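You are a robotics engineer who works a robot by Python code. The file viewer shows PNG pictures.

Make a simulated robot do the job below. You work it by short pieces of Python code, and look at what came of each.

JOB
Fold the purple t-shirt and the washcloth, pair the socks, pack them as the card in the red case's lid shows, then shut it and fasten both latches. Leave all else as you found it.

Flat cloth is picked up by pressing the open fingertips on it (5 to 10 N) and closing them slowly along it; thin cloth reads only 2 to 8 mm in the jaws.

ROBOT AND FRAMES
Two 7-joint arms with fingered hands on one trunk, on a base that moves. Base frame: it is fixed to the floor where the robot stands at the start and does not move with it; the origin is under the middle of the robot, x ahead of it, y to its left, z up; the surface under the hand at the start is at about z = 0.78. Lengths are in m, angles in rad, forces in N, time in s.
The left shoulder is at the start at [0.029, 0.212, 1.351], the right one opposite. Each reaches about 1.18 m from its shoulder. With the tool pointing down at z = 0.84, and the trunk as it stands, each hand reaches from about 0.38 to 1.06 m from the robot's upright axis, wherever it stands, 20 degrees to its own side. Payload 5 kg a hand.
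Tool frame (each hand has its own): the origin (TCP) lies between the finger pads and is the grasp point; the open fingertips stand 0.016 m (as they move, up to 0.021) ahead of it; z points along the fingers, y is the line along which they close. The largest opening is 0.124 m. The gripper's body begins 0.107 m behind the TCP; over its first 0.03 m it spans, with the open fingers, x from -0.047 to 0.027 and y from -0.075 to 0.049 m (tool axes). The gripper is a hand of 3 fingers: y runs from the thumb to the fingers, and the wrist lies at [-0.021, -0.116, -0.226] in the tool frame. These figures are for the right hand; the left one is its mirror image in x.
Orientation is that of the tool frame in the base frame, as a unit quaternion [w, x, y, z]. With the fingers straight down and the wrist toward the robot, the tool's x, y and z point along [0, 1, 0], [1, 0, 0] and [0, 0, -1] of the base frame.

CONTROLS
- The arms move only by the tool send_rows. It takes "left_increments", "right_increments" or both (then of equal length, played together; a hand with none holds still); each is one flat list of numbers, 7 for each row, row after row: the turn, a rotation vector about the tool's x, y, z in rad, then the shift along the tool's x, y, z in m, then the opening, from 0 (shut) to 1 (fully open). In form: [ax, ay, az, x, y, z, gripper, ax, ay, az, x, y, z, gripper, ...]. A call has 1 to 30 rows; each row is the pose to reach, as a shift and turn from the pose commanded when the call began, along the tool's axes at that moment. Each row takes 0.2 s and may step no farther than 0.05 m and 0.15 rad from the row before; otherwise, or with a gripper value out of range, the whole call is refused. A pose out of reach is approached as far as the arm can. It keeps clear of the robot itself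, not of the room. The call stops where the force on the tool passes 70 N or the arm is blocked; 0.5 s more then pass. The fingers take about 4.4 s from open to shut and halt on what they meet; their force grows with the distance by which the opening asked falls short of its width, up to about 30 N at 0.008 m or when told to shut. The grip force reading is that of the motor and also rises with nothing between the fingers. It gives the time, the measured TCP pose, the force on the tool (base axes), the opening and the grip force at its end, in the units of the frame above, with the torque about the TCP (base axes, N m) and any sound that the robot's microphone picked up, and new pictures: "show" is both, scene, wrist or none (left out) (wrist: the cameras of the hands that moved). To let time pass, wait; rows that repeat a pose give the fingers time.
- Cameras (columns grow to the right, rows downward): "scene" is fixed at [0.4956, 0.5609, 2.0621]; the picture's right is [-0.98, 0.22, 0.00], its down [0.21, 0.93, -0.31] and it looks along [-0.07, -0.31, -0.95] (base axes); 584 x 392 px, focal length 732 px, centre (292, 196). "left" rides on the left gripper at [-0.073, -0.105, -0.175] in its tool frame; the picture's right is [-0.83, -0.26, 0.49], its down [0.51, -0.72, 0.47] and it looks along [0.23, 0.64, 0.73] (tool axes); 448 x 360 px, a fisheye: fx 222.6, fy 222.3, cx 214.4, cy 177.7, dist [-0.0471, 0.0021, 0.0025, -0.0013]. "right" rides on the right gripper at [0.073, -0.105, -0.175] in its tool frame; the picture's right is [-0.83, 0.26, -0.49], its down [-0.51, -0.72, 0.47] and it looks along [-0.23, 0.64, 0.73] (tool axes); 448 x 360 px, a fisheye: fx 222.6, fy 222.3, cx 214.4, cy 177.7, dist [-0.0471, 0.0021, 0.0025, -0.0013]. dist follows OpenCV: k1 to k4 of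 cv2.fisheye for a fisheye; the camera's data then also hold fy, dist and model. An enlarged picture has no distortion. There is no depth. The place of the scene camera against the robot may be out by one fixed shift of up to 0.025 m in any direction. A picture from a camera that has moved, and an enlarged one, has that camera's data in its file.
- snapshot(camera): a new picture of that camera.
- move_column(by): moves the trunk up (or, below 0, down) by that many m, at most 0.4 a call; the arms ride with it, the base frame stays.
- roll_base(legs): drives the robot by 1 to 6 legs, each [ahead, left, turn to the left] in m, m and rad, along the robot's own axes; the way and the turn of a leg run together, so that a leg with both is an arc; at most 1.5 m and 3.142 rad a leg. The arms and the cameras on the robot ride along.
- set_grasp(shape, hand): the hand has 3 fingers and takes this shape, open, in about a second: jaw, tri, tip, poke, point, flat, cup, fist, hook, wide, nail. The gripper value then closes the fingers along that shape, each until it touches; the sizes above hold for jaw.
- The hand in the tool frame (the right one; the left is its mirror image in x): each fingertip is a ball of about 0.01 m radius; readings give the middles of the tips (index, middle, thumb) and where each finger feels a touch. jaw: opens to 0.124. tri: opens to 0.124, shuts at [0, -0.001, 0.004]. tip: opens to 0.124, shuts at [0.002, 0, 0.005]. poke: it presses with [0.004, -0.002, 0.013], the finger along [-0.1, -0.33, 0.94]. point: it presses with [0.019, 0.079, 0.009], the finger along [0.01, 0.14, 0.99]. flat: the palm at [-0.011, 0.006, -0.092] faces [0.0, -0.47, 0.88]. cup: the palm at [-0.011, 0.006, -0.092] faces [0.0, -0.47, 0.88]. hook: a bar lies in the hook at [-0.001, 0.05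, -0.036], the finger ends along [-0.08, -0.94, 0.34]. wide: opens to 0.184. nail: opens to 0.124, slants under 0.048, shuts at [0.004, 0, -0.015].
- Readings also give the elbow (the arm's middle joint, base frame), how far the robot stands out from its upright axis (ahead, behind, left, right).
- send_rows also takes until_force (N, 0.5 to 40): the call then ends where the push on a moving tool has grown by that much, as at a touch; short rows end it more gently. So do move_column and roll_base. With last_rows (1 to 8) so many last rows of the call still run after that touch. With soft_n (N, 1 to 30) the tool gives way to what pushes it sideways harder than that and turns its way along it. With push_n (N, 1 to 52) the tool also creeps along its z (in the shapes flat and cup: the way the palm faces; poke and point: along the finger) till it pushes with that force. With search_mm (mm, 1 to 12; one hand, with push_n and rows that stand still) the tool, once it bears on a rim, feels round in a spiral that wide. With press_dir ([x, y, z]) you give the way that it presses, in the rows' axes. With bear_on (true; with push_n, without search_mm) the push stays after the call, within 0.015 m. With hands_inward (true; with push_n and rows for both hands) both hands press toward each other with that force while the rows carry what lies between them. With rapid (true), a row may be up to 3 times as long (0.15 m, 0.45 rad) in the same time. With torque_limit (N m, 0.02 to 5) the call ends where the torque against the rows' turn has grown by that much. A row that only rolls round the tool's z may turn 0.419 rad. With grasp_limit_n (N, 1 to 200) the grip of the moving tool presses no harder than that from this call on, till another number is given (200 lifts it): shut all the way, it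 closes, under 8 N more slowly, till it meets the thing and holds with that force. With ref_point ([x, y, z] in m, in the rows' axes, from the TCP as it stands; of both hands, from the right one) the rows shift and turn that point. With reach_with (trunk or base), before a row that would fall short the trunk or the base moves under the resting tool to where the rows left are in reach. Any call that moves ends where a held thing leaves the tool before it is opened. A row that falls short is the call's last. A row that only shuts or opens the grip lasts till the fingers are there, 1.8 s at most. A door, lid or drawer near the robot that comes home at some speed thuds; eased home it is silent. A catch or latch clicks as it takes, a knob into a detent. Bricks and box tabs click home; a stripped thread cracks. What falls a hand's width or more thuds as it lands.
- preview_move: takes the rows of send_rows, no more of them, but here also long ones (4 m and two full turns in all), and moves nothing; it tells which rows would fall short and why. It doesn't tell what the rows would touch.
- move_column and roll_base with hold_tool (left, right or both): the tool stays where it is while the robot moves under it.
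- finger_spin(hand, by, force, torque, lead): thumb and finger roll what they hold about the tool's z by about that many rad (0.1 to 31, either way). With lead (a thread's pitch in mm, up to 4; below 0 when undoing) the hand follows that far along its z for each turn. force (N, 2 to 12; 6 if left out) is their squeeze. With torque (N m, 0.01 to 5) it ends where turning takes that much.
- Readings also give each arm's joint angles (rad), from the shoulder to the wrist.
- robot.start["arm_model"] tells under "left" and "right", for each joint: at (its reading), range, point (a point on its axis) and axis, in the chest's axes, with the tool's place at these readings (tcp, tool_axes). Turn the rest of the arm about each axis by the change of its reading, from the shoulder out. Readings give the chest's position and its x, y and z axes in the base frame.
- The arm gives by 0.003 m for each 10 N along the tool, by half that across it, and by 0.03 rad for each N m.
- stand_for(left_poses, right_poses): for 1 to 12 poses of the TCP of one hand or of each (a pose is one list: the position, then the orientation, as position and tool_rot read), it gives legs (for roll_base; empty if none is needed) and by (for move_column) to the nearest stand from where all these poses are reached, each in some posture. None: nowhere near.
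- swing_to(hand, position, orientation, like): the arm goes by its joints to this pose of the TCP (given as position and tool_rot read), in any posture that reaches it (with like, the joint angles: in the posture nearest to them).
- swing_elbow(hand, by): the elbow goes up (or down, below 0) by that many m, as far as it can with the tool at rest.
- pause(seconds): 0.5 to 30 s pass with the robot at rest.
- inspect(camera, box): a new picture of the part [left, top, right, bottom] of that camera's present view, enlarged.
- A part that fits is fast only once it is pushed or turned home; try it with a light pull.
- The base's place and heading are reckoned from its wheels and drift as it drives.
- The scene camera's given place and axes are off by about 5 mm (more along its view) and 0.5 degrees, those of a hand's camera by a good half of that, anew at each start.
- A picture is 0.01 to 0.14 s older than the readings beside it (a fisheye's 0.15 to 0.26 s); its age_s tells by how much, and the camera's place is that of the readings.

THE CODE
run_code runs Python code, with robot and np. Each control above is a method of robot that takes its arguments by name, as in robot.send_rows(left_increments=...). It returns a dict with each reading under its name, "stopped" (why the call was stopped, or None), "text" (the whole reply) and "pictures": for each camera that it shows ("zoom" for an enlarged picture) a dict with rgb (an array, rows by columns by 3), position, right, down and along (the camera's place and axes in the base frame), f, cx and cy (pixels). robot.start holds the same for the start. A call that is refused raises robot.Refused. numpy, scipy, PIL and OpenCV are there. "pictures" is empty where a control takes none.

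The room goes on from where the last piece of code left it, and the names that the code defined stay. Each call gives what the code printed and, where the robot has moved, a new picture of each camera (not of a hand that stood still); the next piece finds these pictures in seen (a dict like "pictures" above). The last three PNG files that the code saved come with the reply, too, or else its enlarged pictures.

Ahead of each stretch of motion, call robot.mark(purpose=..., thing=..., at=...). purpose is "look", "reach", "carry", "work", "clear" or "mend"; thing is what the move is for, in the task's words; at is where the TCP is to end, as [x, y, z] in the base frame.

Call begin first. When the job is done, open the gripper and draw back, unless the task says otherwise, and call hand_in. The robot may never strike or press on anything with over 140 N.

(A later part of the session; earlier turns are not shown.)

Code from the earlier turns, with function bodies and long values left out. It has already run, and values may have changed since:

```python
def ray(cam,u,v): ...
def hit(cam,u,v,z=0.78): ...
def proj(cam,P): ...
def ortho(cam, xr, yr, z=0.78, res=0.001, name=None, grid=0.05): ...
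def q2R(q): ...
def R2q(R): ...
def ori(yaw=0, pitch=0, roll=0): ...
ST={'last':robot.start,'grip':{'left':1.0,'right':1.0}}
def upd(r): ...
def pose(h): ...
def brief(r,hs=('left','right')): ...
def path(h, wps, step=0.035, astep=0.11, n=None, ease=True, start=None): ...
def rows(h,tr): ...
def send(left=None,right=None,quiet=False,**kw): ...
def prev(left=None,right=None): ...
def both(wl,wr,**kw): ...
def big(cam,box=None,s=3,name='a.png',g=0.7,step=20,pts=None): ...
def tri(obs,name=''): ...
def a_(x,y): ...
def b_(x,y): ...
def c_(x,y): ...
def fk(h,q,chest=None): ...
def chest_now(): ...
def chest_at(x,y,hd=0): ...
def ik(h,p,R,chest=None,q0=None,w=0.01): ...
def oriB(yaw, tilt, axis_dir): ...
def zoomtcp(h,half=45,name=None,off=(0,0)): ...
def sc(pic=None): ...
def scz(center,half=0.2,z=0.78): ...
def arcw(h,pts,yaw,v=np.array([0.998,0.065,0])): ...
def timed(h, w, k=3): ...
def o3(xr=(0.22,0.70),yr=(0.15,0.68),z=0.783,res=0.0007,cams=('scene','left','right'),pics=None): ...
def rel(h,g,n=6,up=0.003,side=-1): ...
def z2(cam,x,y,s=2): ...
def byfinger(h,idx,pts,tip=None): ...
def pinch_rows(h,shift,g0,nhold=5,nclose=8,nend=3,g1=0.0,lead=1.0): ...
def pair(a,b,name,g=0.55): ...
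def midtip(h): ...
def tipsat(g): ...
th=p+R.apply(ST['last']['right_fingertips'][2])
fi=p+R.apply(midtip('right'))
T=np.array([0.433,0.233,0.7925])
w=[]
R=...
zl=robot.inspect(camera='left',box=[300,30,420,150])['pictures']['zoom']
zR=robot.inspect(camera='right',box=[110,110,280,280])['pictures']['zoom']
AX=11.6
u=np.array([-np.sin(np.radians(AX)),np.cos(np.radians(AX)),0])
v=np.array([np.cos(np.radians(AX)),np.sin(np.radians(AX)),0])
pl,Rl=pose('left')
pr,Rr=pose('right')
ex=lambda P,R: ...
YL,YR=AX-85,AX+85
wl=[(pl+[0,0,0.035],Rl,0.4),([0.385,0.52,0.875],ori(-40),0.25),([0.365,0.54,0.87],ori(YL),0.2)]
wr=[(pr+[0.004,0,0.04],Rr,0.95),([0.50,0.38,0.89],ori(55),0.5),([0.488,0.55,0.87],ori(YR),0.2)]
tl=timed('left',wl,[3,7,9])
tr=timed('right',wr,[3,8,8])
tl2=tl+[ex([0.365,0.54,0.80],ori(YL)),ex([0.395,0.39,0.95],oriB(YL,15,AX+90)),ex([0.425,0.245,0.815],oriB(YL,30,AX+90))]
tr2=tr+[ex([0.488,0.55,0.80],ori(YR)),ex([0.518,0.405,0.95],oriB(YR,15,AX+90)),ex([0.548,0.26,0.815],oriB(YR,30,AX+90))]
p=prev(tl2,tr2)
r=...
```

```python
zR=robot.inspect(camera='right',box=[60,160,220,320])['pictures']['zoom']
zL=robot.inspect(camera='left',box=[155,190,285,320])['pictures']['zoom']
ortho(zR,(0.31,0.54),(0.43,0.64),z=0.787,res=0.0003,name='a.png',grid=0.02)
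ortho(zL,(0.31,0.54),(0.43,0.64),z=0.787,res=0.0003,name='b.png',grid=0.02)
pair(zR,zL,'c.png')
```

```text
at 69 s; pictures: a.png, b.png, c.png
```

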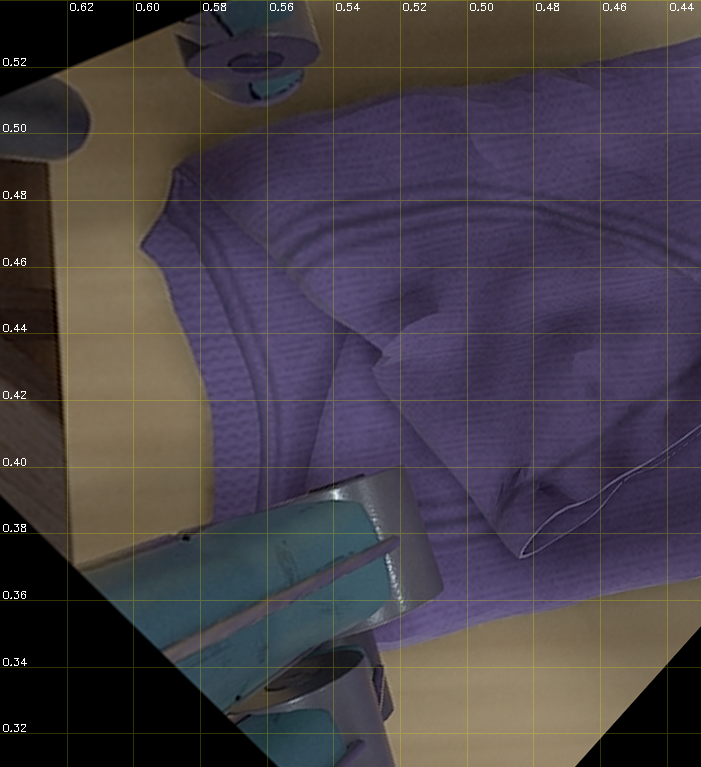

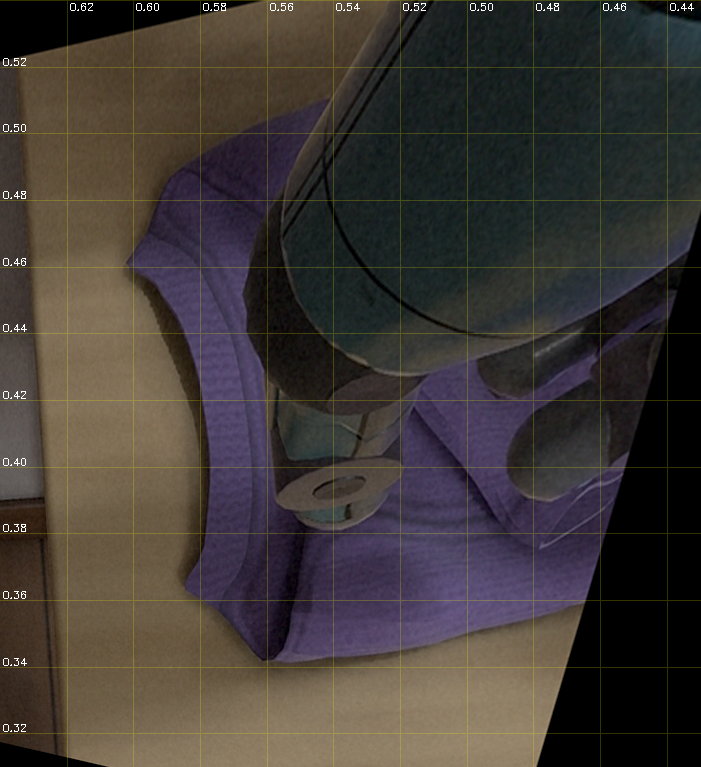

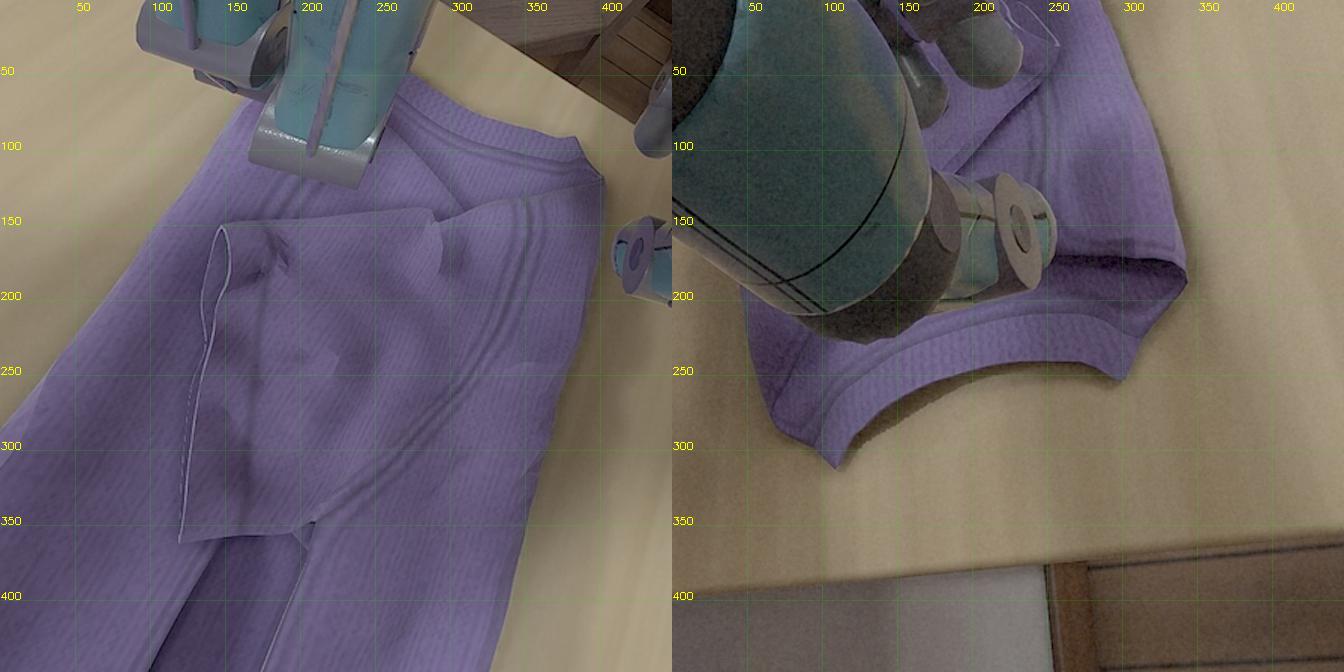

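```python
robot.mark(purpose='reach',thing='purple t-shirt, shoulder corners',at=[0.475,0.572,0.80])
tl,tr=both([([0.3625,0.5535,0.809],ori(YL),0.2)],[([0.476,0.572,0.806],ori(YR),0.2)],step=0.022)
r=send(tl,tr)
r=send(pinch_rows('left',-u*0.013,0.2),pinch_rows('right',-u*0.013,0.2),push_n=7)
print(r['left_fingertips'],r['right_fingertips'])
zR=robot.inspect(camera='right',box=[80,130,260,310])['pictures']['zoom']
zL=robot.inspect(camera='left',box=[130,150,290,310])['pictures']['zoom']
pair(zR,zL,'c.png')
```

```text
t 70.7 stopped None
  left [0.3629 0.5536 0.8089] y [ 0.29 -0.96 -0.  ] z [-0.  0. -1.] F [-0.2, 0.1, 0.0] gap 0.0229 gf 0.0
  right [0.4753 0.572  0.8058] y [-0.11  0.99  0.  ] z [-0. -0. -1.] F [-0.1, -0.3, 0.2] gap 0.0266 gf 0.0
   > left joints allow a turn about the tool's z of: [1.571, -2.094]
   > right joints allow a turn about the tool's z of: [1.222, -0.524]
t 74.5 stopped None
  left [0.3652 0.5407 0.8009] y [ 0.29 -0.96 -0.  ] z [ 0.  0. -1.] F [1.0, -1.2, 6.0] gap 0.0044 gf 30.2
  right [0.4763 0.561  0.7956] y [-0.11  0.99  0.01] z [-0.01  0.01 -1.  ] F [-2.4, -0.6, 7.9] gap 0.0026 gf 30.0
   > left_mean force: [0.32, 0.36, 7.05]
   > right_mean force: [-1.33, 0.71, 7.55]
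   > left joints allow a turn about the tool's z of: [1.571, -2.094]
   > right joints allow a turn about the tool's z of: [1.222, -0.524]
[[-0.0089, 0.0079, 0.0049], [0.015, 0.0086, 0.0029], [0.0015, -0.0047, -0.0002]] [[0.0086, 0.0092, 0.0052], [-0.016, 0.0071, 0.003], [-0.0002, -0.0017, 0.0006]]
at 75 s; pictures: scene, right, left, c.png
```

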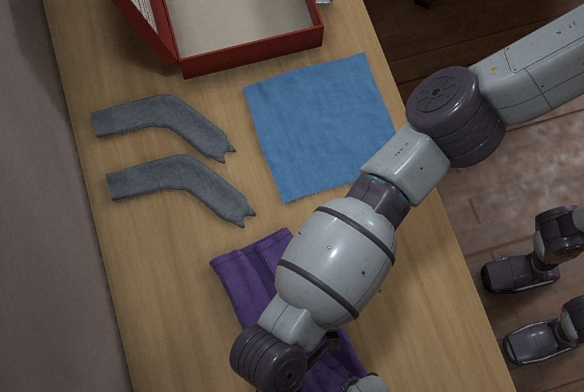

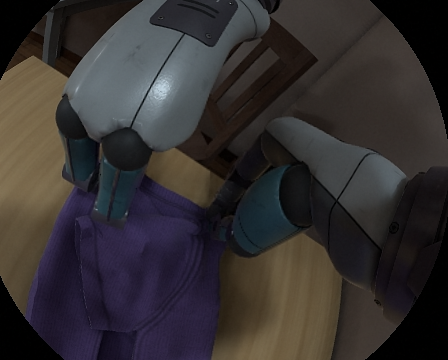

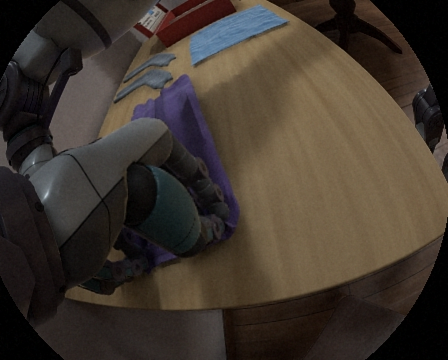

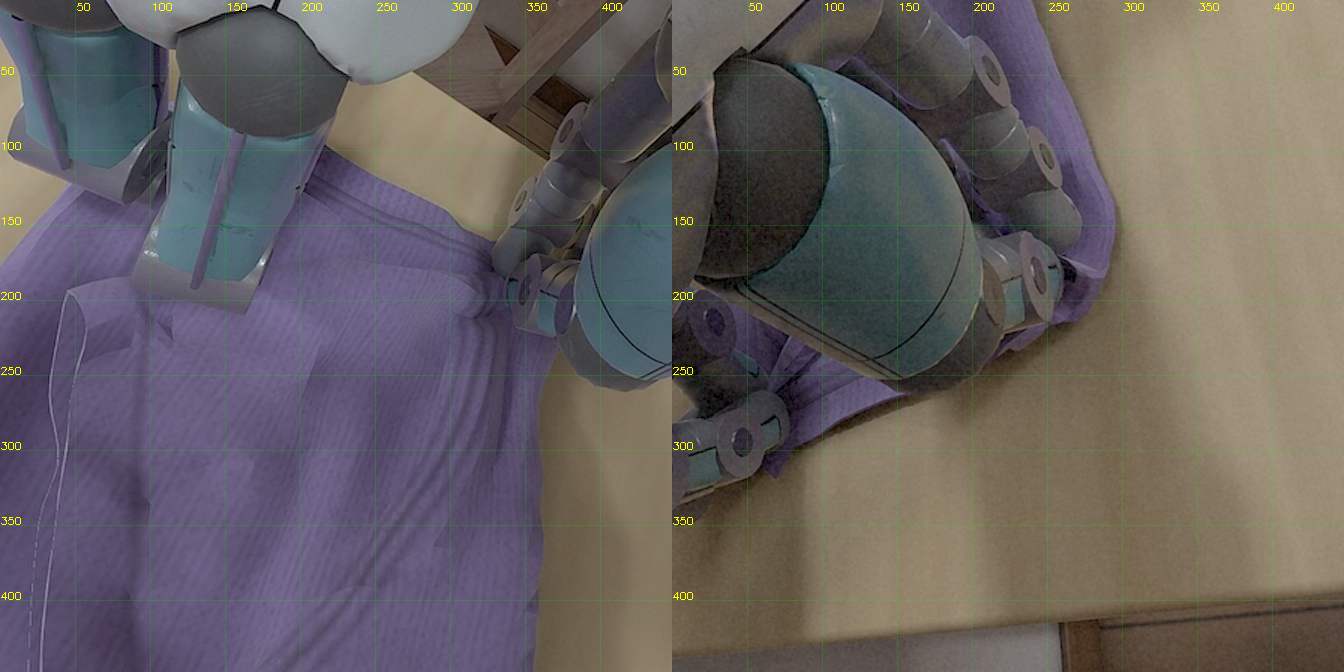

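```python
PL0,_=pose('left');PR0,_=pose('right')
D=0.305
def arcpt(P0,a,zend,H=0.135):
    # a 0..1
    th=np.pi*a; p=P0-u*D*(1-np.cos(th))/2
    p=p.copy(); p[2]=P0[2]+H*np.sin(th)+(zend-P0[2])*a+0.003
    return p
def seg(a0,a1,n):
    A=np.linspace(a0,a1,n+1)[1:]
    return ([(arcpt(PL0,a,0.828),oriB(YL,32*a,AX+90),0.0) for a in A],[(arcpt(PR0,a,0.824),oriB(YR,32*a,AX+90),0.0) for a in A])
tl,tr=seg(0,1,24); p=prev(tl,tr)
if 'every row' in p['text']:
    robot.mark(purpose='work',thing='purple t-shirt, fold the collar half onto the hem half',at=list(tr[-1][0]))
    tl,tr=seg(0,0.45,11)
    r=send(tl,tr)
```

```text
every row is in reach
left fingertips at the last pose, as now bent (base frame): [[0.418, 0.234, 0.821], [0.442, 0.24, 0.823], [0.426, 0.245, 0.831]]
right fingertips at the last pose, as now bent (base frame): [[0.525, 0.267, 0.825], [0.554, 0.27, 0.825], [0.538, 0.26, 0.824]]
t 78.0 stopped stopped in row 11 (right hand): the held thing left the tool; the commanded pose is now the measured one
  left [0.3916 0.4132 0.9468] y [ 0.28 -0.93 -0.24] z [-0.05  0.24 -0.97] F [0.1, 0.3, -0.4] gap 0.0041 gf 29.9
  right [0.5038 0.4331 0.9414] y [-0.11  0.96  0.25] z [-0.05  0.25 -0.97] F [0.4, -0.4, -0.1] gap 0.0 gf 29.6
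   > left joints allow a turn about the tool's z of: [1.571, -1.745]
   > right joints allow a turn about the tool's z of: [1.222, -1.92]
   > stopped in row 11 (right hand): the held thing left the tool; the commanded pose is now the measured one
at 78 s; pictures: scene, right, left
```

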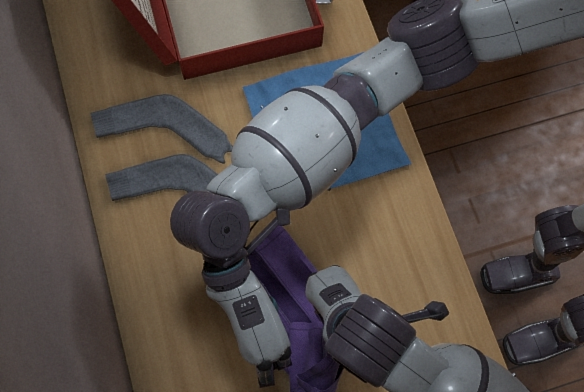

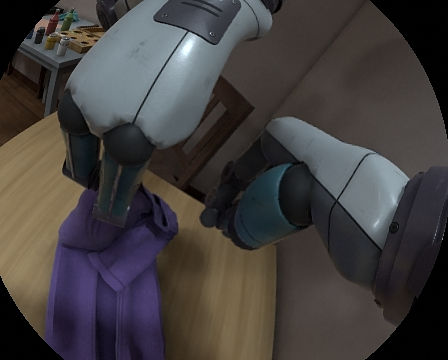

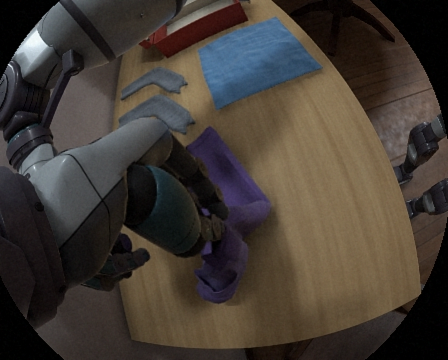

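```python
zR=robot.inspect(camera='right',box=[30,160,220,350])['pictures']['zoom']
zL=robot.inspect(camera='left',box=[160,170,300,310])['pictures']['zoom']
big(zR,s=2,name='a.png',g=0.55,step=50);big(zL,s=2,name='b.png',g=0.5,step=50)
zs=scz((0.45,0.38),0.14); _=big(zs,s=2,name='c.png',g=0.55,step=50)
```

```text
at 79 s; pictures: a.png, b.png, c.png
```

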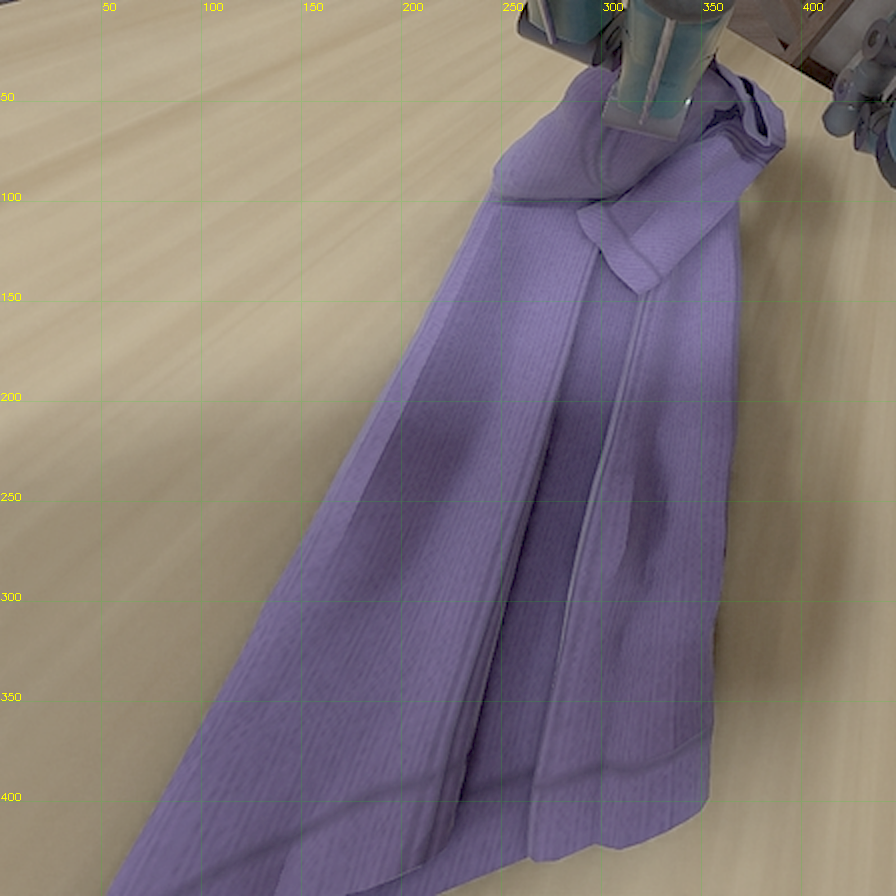

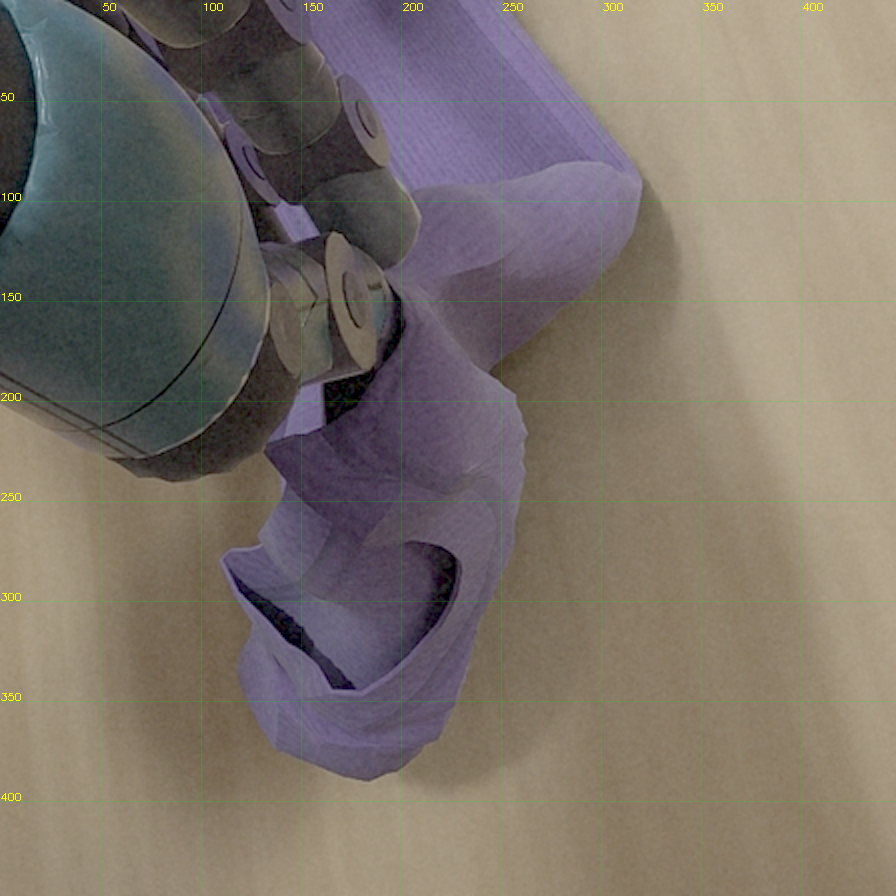

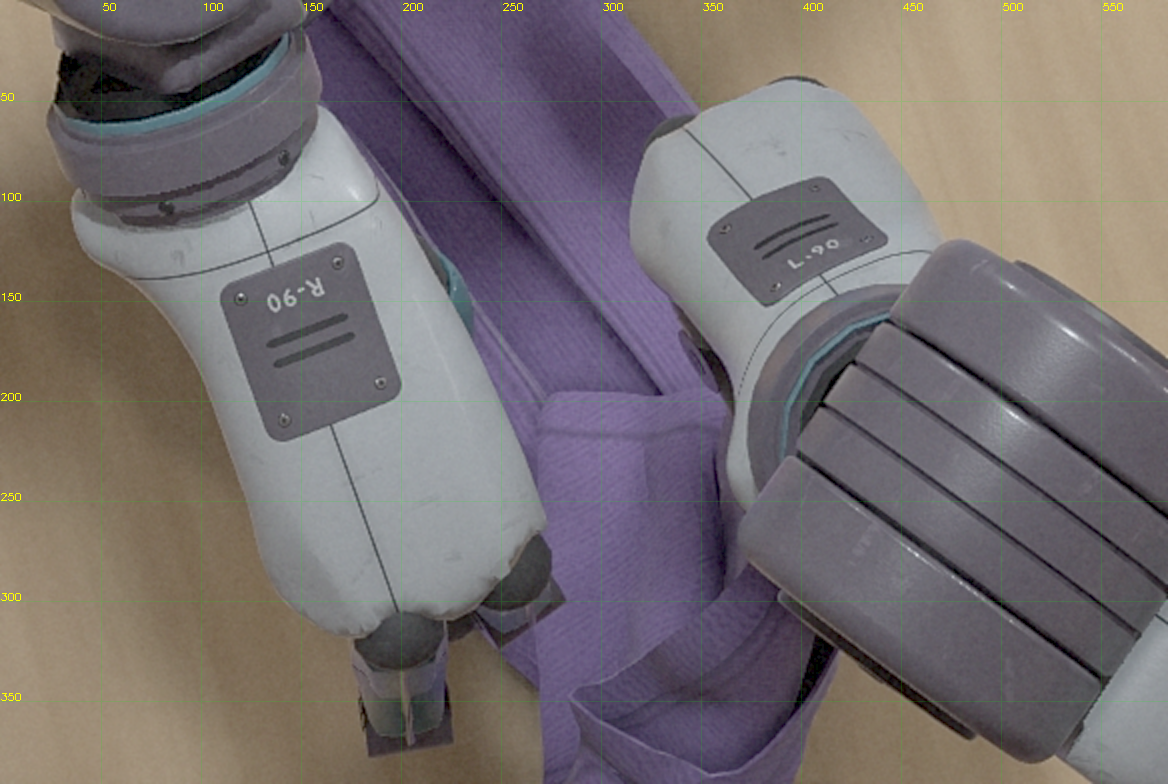

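```python
zR2=robot.inspect(camera='right',box=[115,170,195,270])['pictures']['zoom']
zL2=robot.inspect(camera='left',box=[180,230,260,310])['pictures']['zoom']
big(zR2,s=2,name='a.png',g=0.5,step=50);big(zL2,s=2,name='b.png',g=0.45,step=50)
X=tri([z2(zL,222,560),z2(zs,572,693)],'neck far'); print(proj(zR2,X)*2)
X=tri([z2(zL,357,690),z2(zs,728,772)],'front neck'); print(proj(zR2,X)*2)
X=tri([z2(zR,643,293),z2(zs,545,395)],'sleeve corner')
```

```text
neck far [0.4738 0.4634 0.8587] [0.7 0.7]
[[601.9074 464.7927]]
front neck [0.4356 0.4946 0.8656] [0.5 0.5]
[[504.7226 198.8599]]
sleeve corner [0.4611 0.3694 0.7996] [0. 0.]
at 79 s; pictures: a.png, b.png
```

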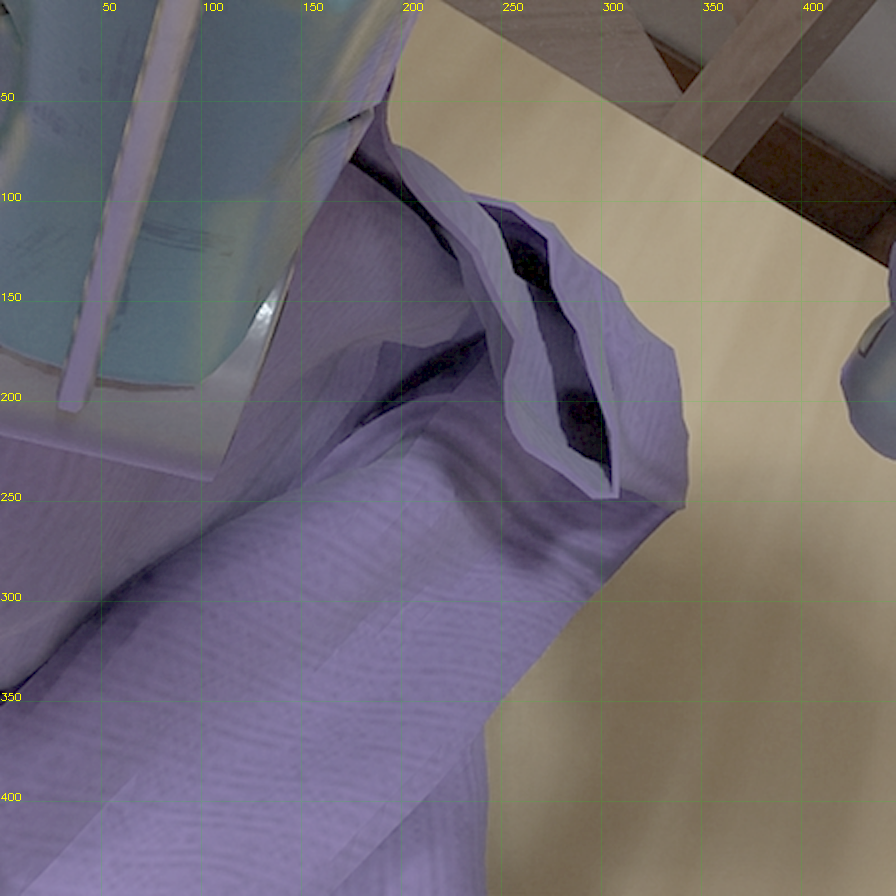

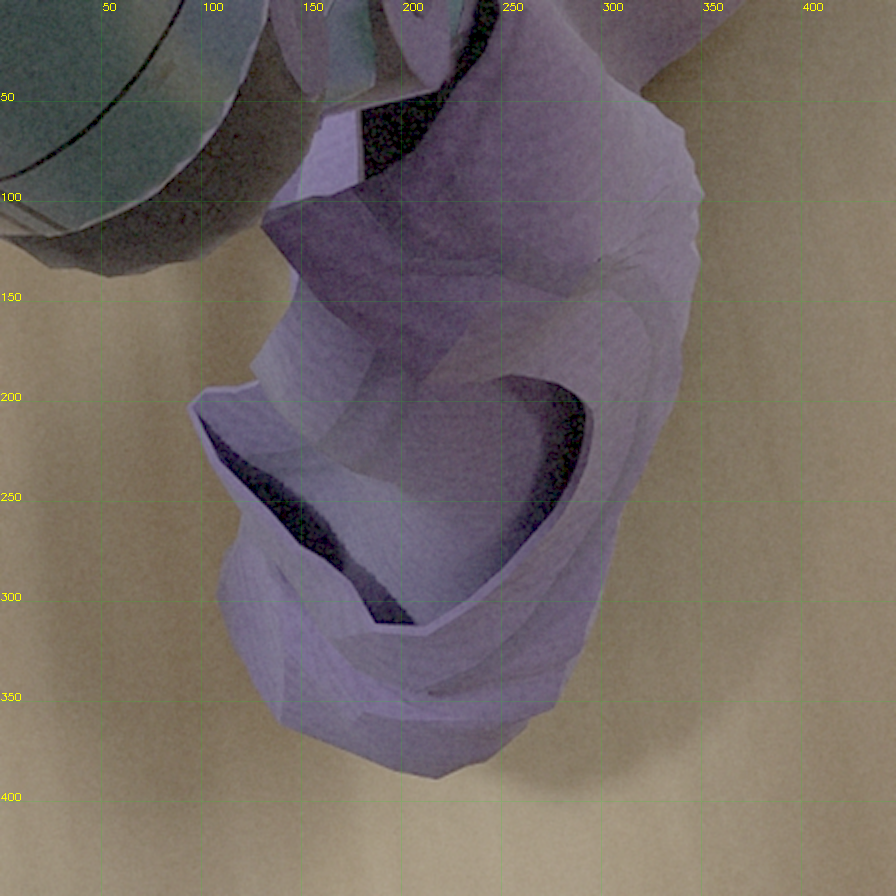

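```python
X1=tri([z2(zL2,190,405),z2(zR2,612,496),z2(zs,572,693)],'neck far')
X2=tri([z2(zL2,218,590),z2(zR2,685,507)],'corner a')
X3=tri([z2(zL2,283,722),z2(zR2,675,352)],'corner b')
X4=tri([z2(zL2,262,447),z2(zR2,392,140)],'neck near')
X5=tri([z2(zL2,420,632),z2(zR2,556,228)],'front neck')
```

```text
neck far [0.4759 0.463  0.8548] [1.1 2.1 2.1]
corner a [0.495  0.4955 0.8202] [0.4 0.4]
corner b [0.4766 0.5129 0.8354] [1. 1.]
neck near [0.4263 0.4619 0.9065] [8.6 8.6]
front neck [0.4424 0.4993 0.858 ] [3.8 3.8]
at 79 s; pictures: none, as the robot has not moved
```

```python
RG=ori(97,40); G=np.array([0.475,0.485,0.841]); zG=RG.as_matrix()[:,2]
tr=timed('right',[(G-zG*0.06+[0.012,0,0.0],RG,0.42),(G-zG*0.03+[0.003,0,0],RG,0.42),(G,RG,0.42)],[10,3,4])
p=prev(right=tr)
if 'every row' in p['text']:
    robot.mark(purpose='mend',thing='purple t-shirt, take the slipped far shoulder again',at=list(G))
    r=send(right=tr)
    zR=zoomtcp('right',75); zL2=robot.inspect(camera='left',box=[165,215,275,325])['pictures']['zoom']
    pair(zR,zL2,'a.png',g=0.45)
```

```text
every row is in reach
right fingertips at the last pose, as now bent (base frame): [[0.462, 0.486, 0.839], [0.491, 0.491, 0.841], [0.476, 0.486, 0.85]]
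t 83.5 stopped None
  right [0.4744 0.4862 0.8415] y [-0.1   0.76  0.64] z [-0.08  0.63 -0.77] F [0.3, -0.2, -0.5] gap 0.0485 gf 0.0
   > right joints allow a turn about the tool's z of: [1.222, -0.873]
at 84 s; pictures: scene, right, a.png
```

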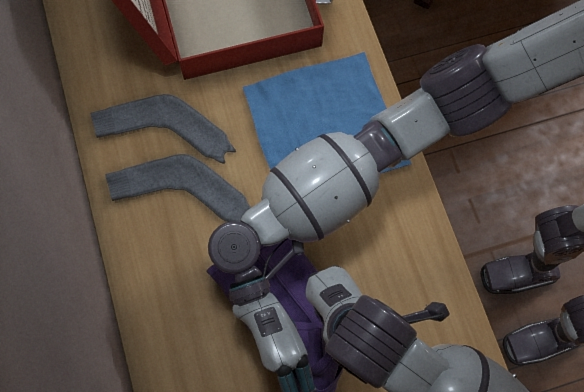

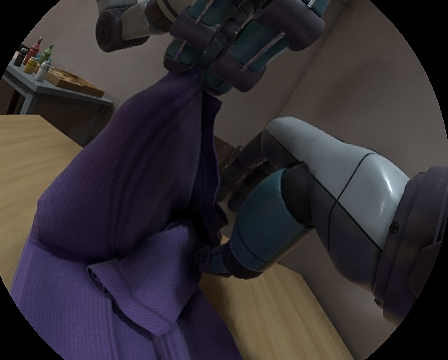

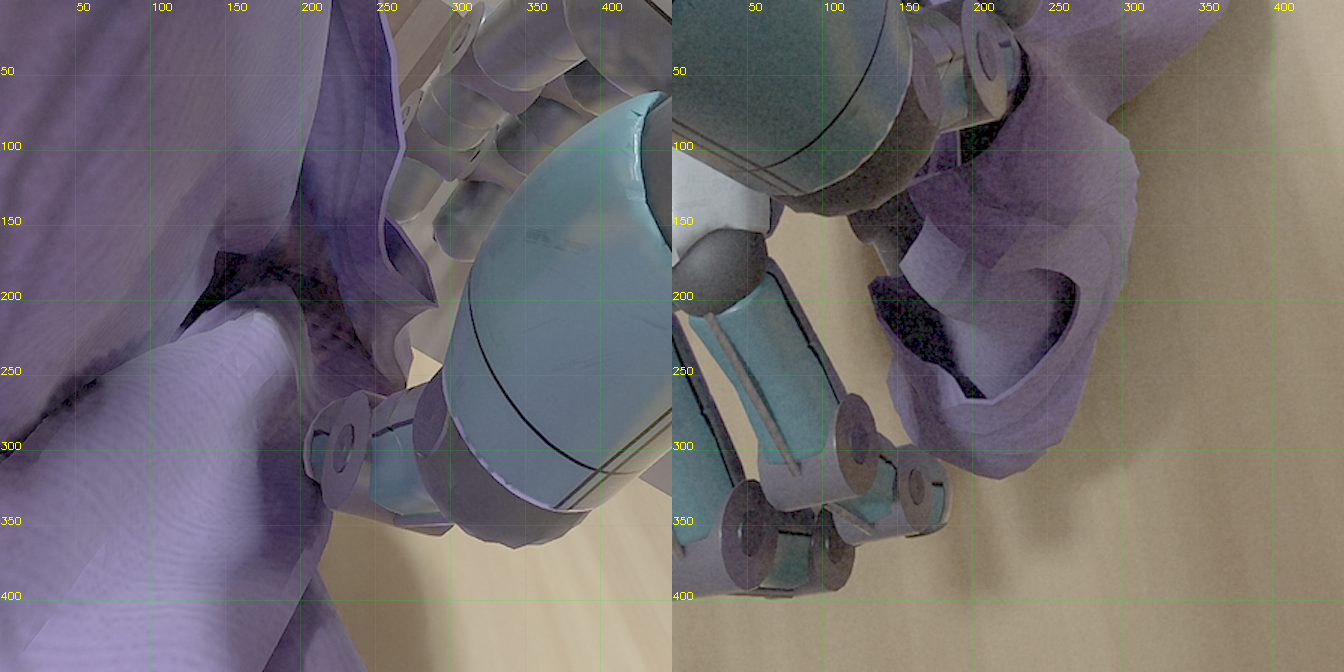

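```python
p,R=pose('right')
tr=timed('right',[(p+[-0.005,0.003,-0.003],R,0.33),(p+[-0.005,0.004,-0.003],R,0.0),(p+[-0.005,0.004,-0.003],R,0.0)],[2,8,3])
r=send(right=tr)
print(r['right_fingertips'])
zR=zoomtcp('right',75); zL2=robot.inspect(camera='left',box=[165,215,275,325])['pictures']['zoom']
pair(zR,zL2,'a.png',g=0.45)
```

```text
t 87.9 stopped None
  right [0.4692 0.4893 0.839 ] y [-0.1   0.76  0.64] z [-0.08  0.63 -0.77] F [0.5, -0.1, -0.2] gap 0.0022 gf 29.8
   > left_mean force: [0.09, 0.2, -0.29]
   > right_mean force: [0.28, -0.28, -0.36]
   > right joints allow a turn about the tool's z of: [1.222, -0.873]
[[0.0051, 0.0116, 0.0046], [-0.0155, 0.0066, 0.0029], [-0.0005, -0.0046, 0.0016]]
at 89 s; pictures: scene, right, a.png
```

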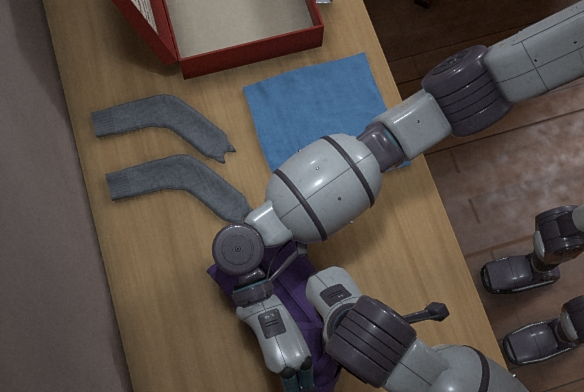

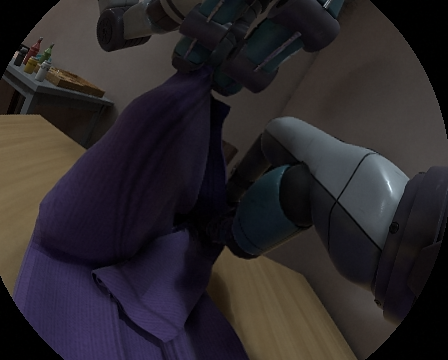

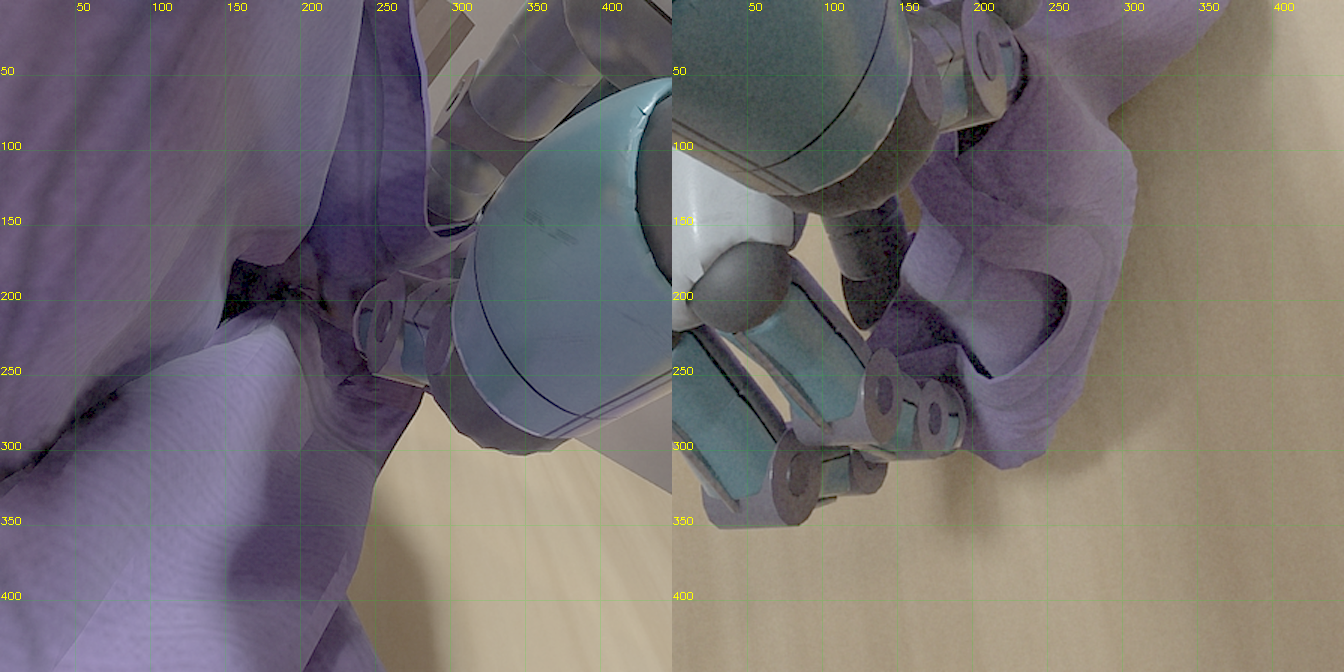

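```python
pl,Rl=pose('left'); pr,Rr=pose('right')
T=pl+v*0.108; T[2]=0.945
tr=timed('right',[((pr+T)/2+[0.008,0.008,-0.005],oriB(YR,30,AX+90),0.0),(T,oriB(YR,18,AX+90),0.0)],[5,6])
p=prev(right=tr)
if 'every row' in p['text']:
    robot.mark(purpose='mend',thing='purple t-shirt, spread the collar half',at=list(T))
    r=send(right=tr)
    zR=robot.inspect(camera='right',box=[40,150,250,360])['pictures']['zoom']; zL2=robot.inspect(camera='left',box=[120,160,300,340])['pictures']['zoom']
    pair(zR,zL2,'a.png',g=0.45)
```

```text
every row is in reach
right fingertips at the last pose, as now bent (base frame): [[0.491, 0.447, 0.943], [0.512, 0.444, 0.943], [0.498, 0.431, 0.942]]
t 91.8 stopped None
  right [0.497  0.4355 0.9446] y [-0.1   0.95  0.31] z [-0.06  0.31 -0.95] F [0.3, 0.0, -0.4] gap 0.0007 gf 29.7
   > right joints allow a turn about the tool's z of: [1.222, -1.92]
at 92 s; pictures: scene, right, a.png
```

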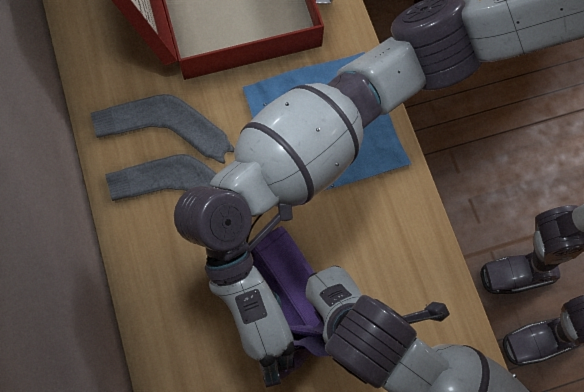

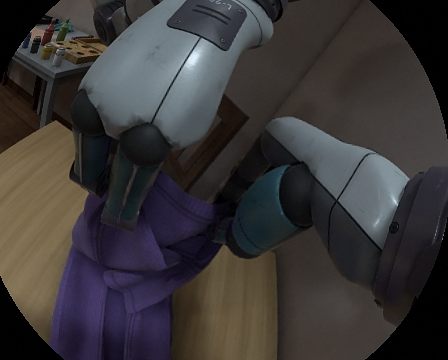

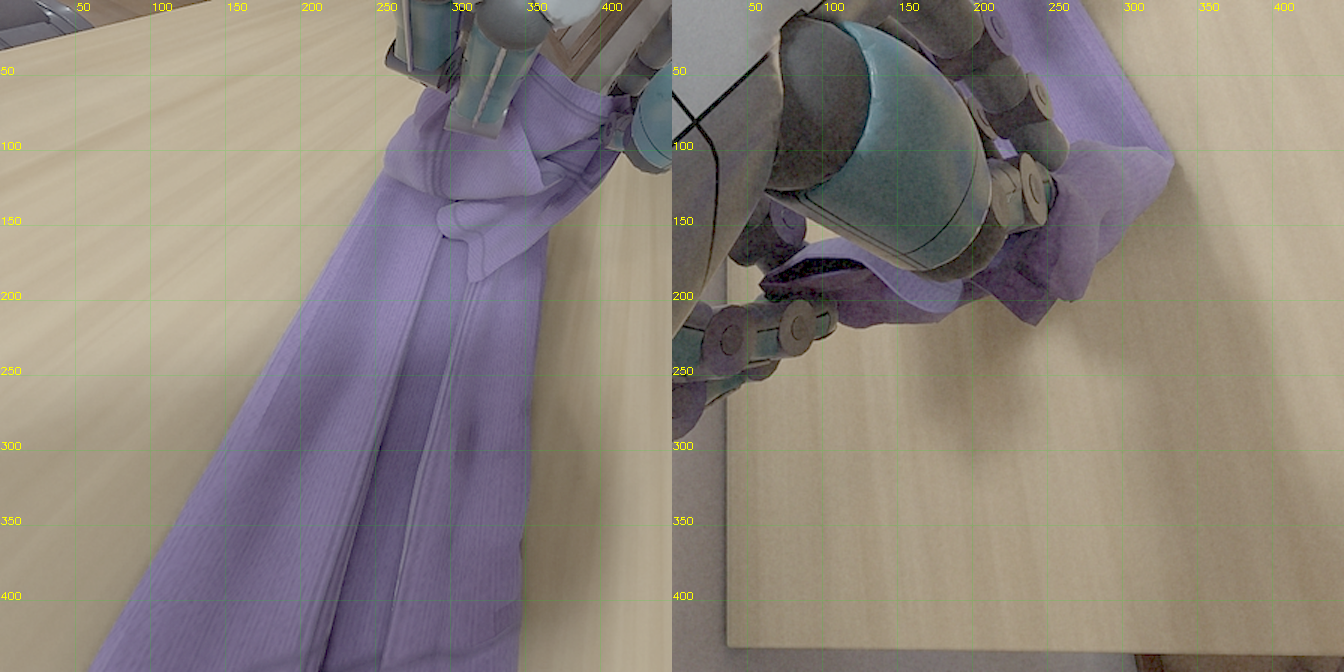

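```python
pics={c:robot.snapshot(camera=c)['pictures'][c] for c in ('scene','left','right')}
zR=robot.inspect(camera='right',box=[20,200,220,360])['pictures']['zoom']
o3(pics={'scene':pics['scene'],'left':pics['left'],'right':zR},z=0.787,xr=(0.28,0.62),yr=(0.15,0.6),res=0.0006)
```

```text
at 92 s; pictures: a.png, b.png, c.png
```

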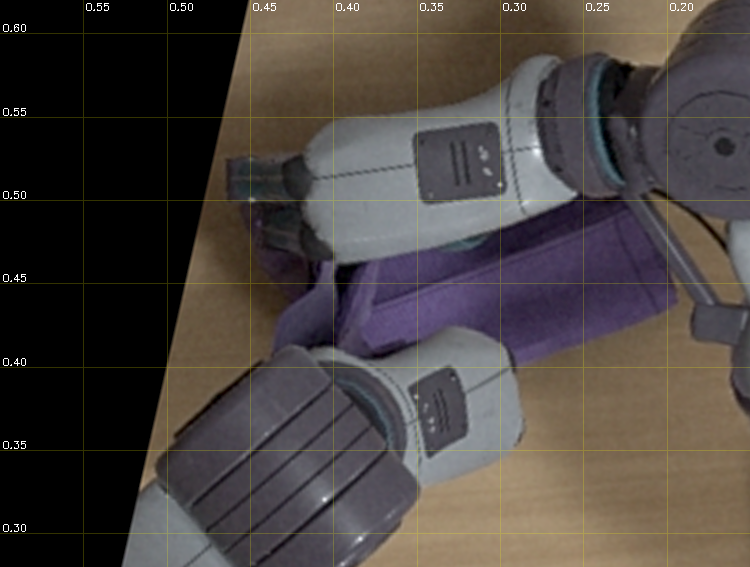

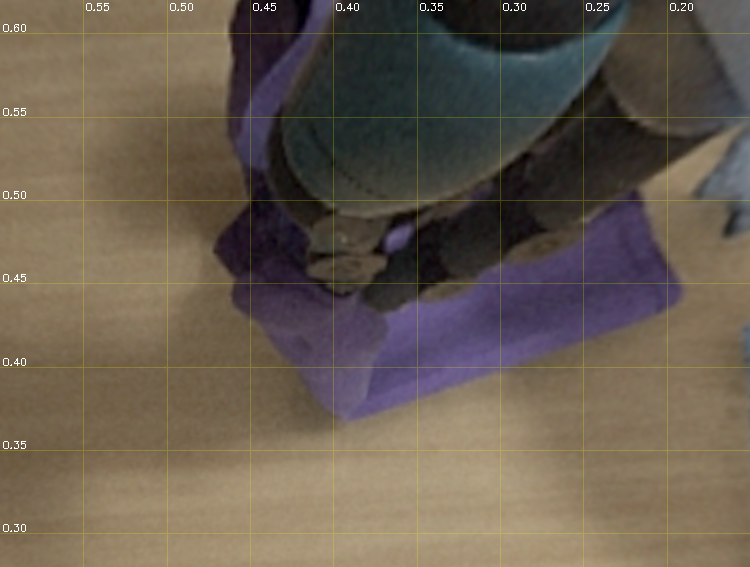

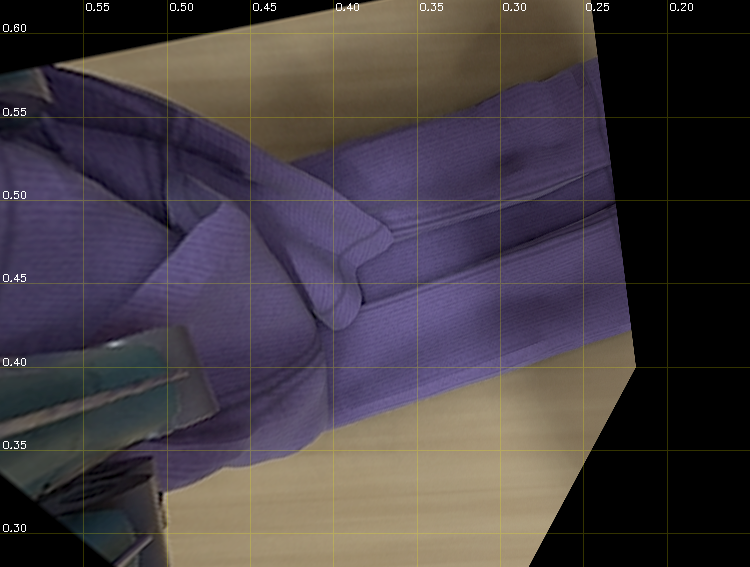

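```python
AX=19.0
u=np.array([-np.sin(np.radians(AX)),np.cos(np.radians(AX)),0]); v=np.array([np.cos(np.radians(AX)),np.sin(np.radians(AX)),0])
YL,YR=AX-85,AX+85
H0=np.array([0.437,0.195,0])
def W(s,w,z): return H0+u*s+v*w+[0,0,z]
pts=[(0.165,0.940,19),(0.105,0.912,24),(0.060,0.866,29),(0.046,0.827,32)]
wl=[(W(s,0.021,z),oriB(YL,t,AX+90),0.0) for s,z,t in pts]
wr=[(W(s-d,0.130,z-0.001),oriB(YR,t+3,AX+90),0.0) for (s,z,t),d in zip(pts,(0.004,0.01,0.015,0.016))]
k=[4,4,4,4]; tl=timed('left',wl,k);tr=timed('right',wr,k)
p=prev(tl,tr)
if 'every row' in p['text']:
    robot.mark(purpose='work',thing='purple t-shirt, fold the collar half onto the hem half',at=list(wr[-1][0]))
    r=send(tl,tr,show='both')
    zR=robot.inspect(camera='right',box=[60,130,260,330])['pictures']['zoom']; zL2=robot.inspect(camera='left',box=[130,150,330,350])['pictures']['zoom']
    pair(zR,zL2,'a.png',g=0.45)
    ortho(sc(r['pictures']['scene']),(0.32,0.64),(0.15,0.5),z=0.79,res=0.0005,name='b.png')
    _=ortho(r['pictures']['left'],(0.32,0.64),(0.15,0.5),z=0.79,res=0.0005,name='c.png')
```

```text
right hand would fall short: row 12, 13, 14, 15, 16 (row 12: the arm is stretched; short by 0.006 m and 0.0 rad; the last pose is in reach with the trunk moved by -0.15 m; with reach_with the robot looks for a place from which the rows are in reach)
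left fingertips at the last pose, as now bent (base frame): [[0.436, 0.237, 0.82], [0.46, 0.246, 0.822], [0.443, 0.248, 0.83]]
right fingertips at the last pose, as now bent (base frame): [[0.543, 0.277, 0.828], [0.564, 0.277, 0.826], [0.551, 0.264, 0.822]]
at 92 s; pictures: scene
```

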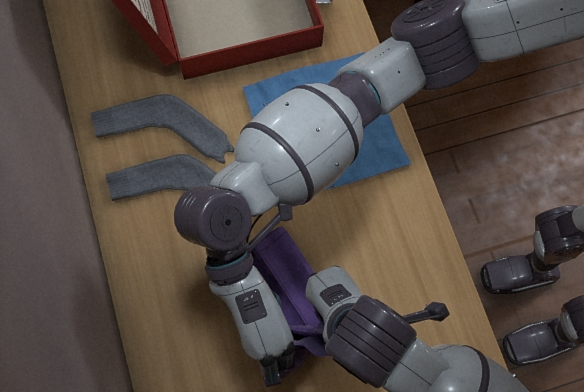

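```python
ok=False
for yr,dt in ((97,0),(94,-3),(90,-4),(86,-4)):
    wr=[(W(s-d,0.130,z-0.001),ori(97+(yr-97)*(i+1)/4,t+dt),0.0) for i,((s,z,t),d) in enumerate(zip(pts,(0.004,0.01,0.015,0.016)))]
    tr=timed('right',wr,k)
    p=prev(tl,tr)
    if 'every row' in p['text']: ok=True; print(yr,dt); break
if ok:
    robot.mark(purpose='work',thing='purple t-shirt, fold the collar half onto the hem half',at=list(wr[-1][0]))
    r=send(tl,tr,show='both')
    zR=robot.inspect(camera='right',box=[60,130,260,330])['pictures']['zoom']; zL2=robot.inspect(camera='left',box=[130,150,330,350])['pictures']['zoom']
    pair(zR,zL2,'a.png',g=0.45)
    ortho(sc(r['pictures']['scene']),(0.32,0.64),(0.15,0.5),z=0.79,res=0.0005,name='b.png')
    _=ortho(r['pictures']['left'],(0.32,0.64),(0.15,0.5),z=0.79,res=0.0005,name='c.png')
```

```text
every row is in reach
left fingertips at the last pose, as now bent (base frame): [[0.436, 0.237, 0.82], [0.46, 0.246, 0.822], [0.443, 0.248, 0.83]]
right fingertips at the last pose, as now bent (base frame): [[0.544, 0.278, 0.828], [0.565, 0.275, 0.826], [0.551, 0.263, 0.822]]
97 0
t 96.1 stopped None
  left [0.4421 0.245  0.8274] y [ 0.36 -0.77 -0.52] z [-0.17  0.5  -0.85] F [0.1, 0.1, -0.1] gap 0.0041 gf 30.0
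  right [0.5494 0.2663 0.8257] y [-0.11  0.84  0.53] z [-0.07  0.53 -0.85] F [0.1, -0.2, -0.3] gap 0.0007 gf 30.1
   > left joints allow a turn about the tool's z of: [0.873, -0.873]
   > right joints allow a turn about the tool's z of: [1.222, 0.0]
at 96 s; pictures: scene, right, left, a.png, b.png, c.png
```

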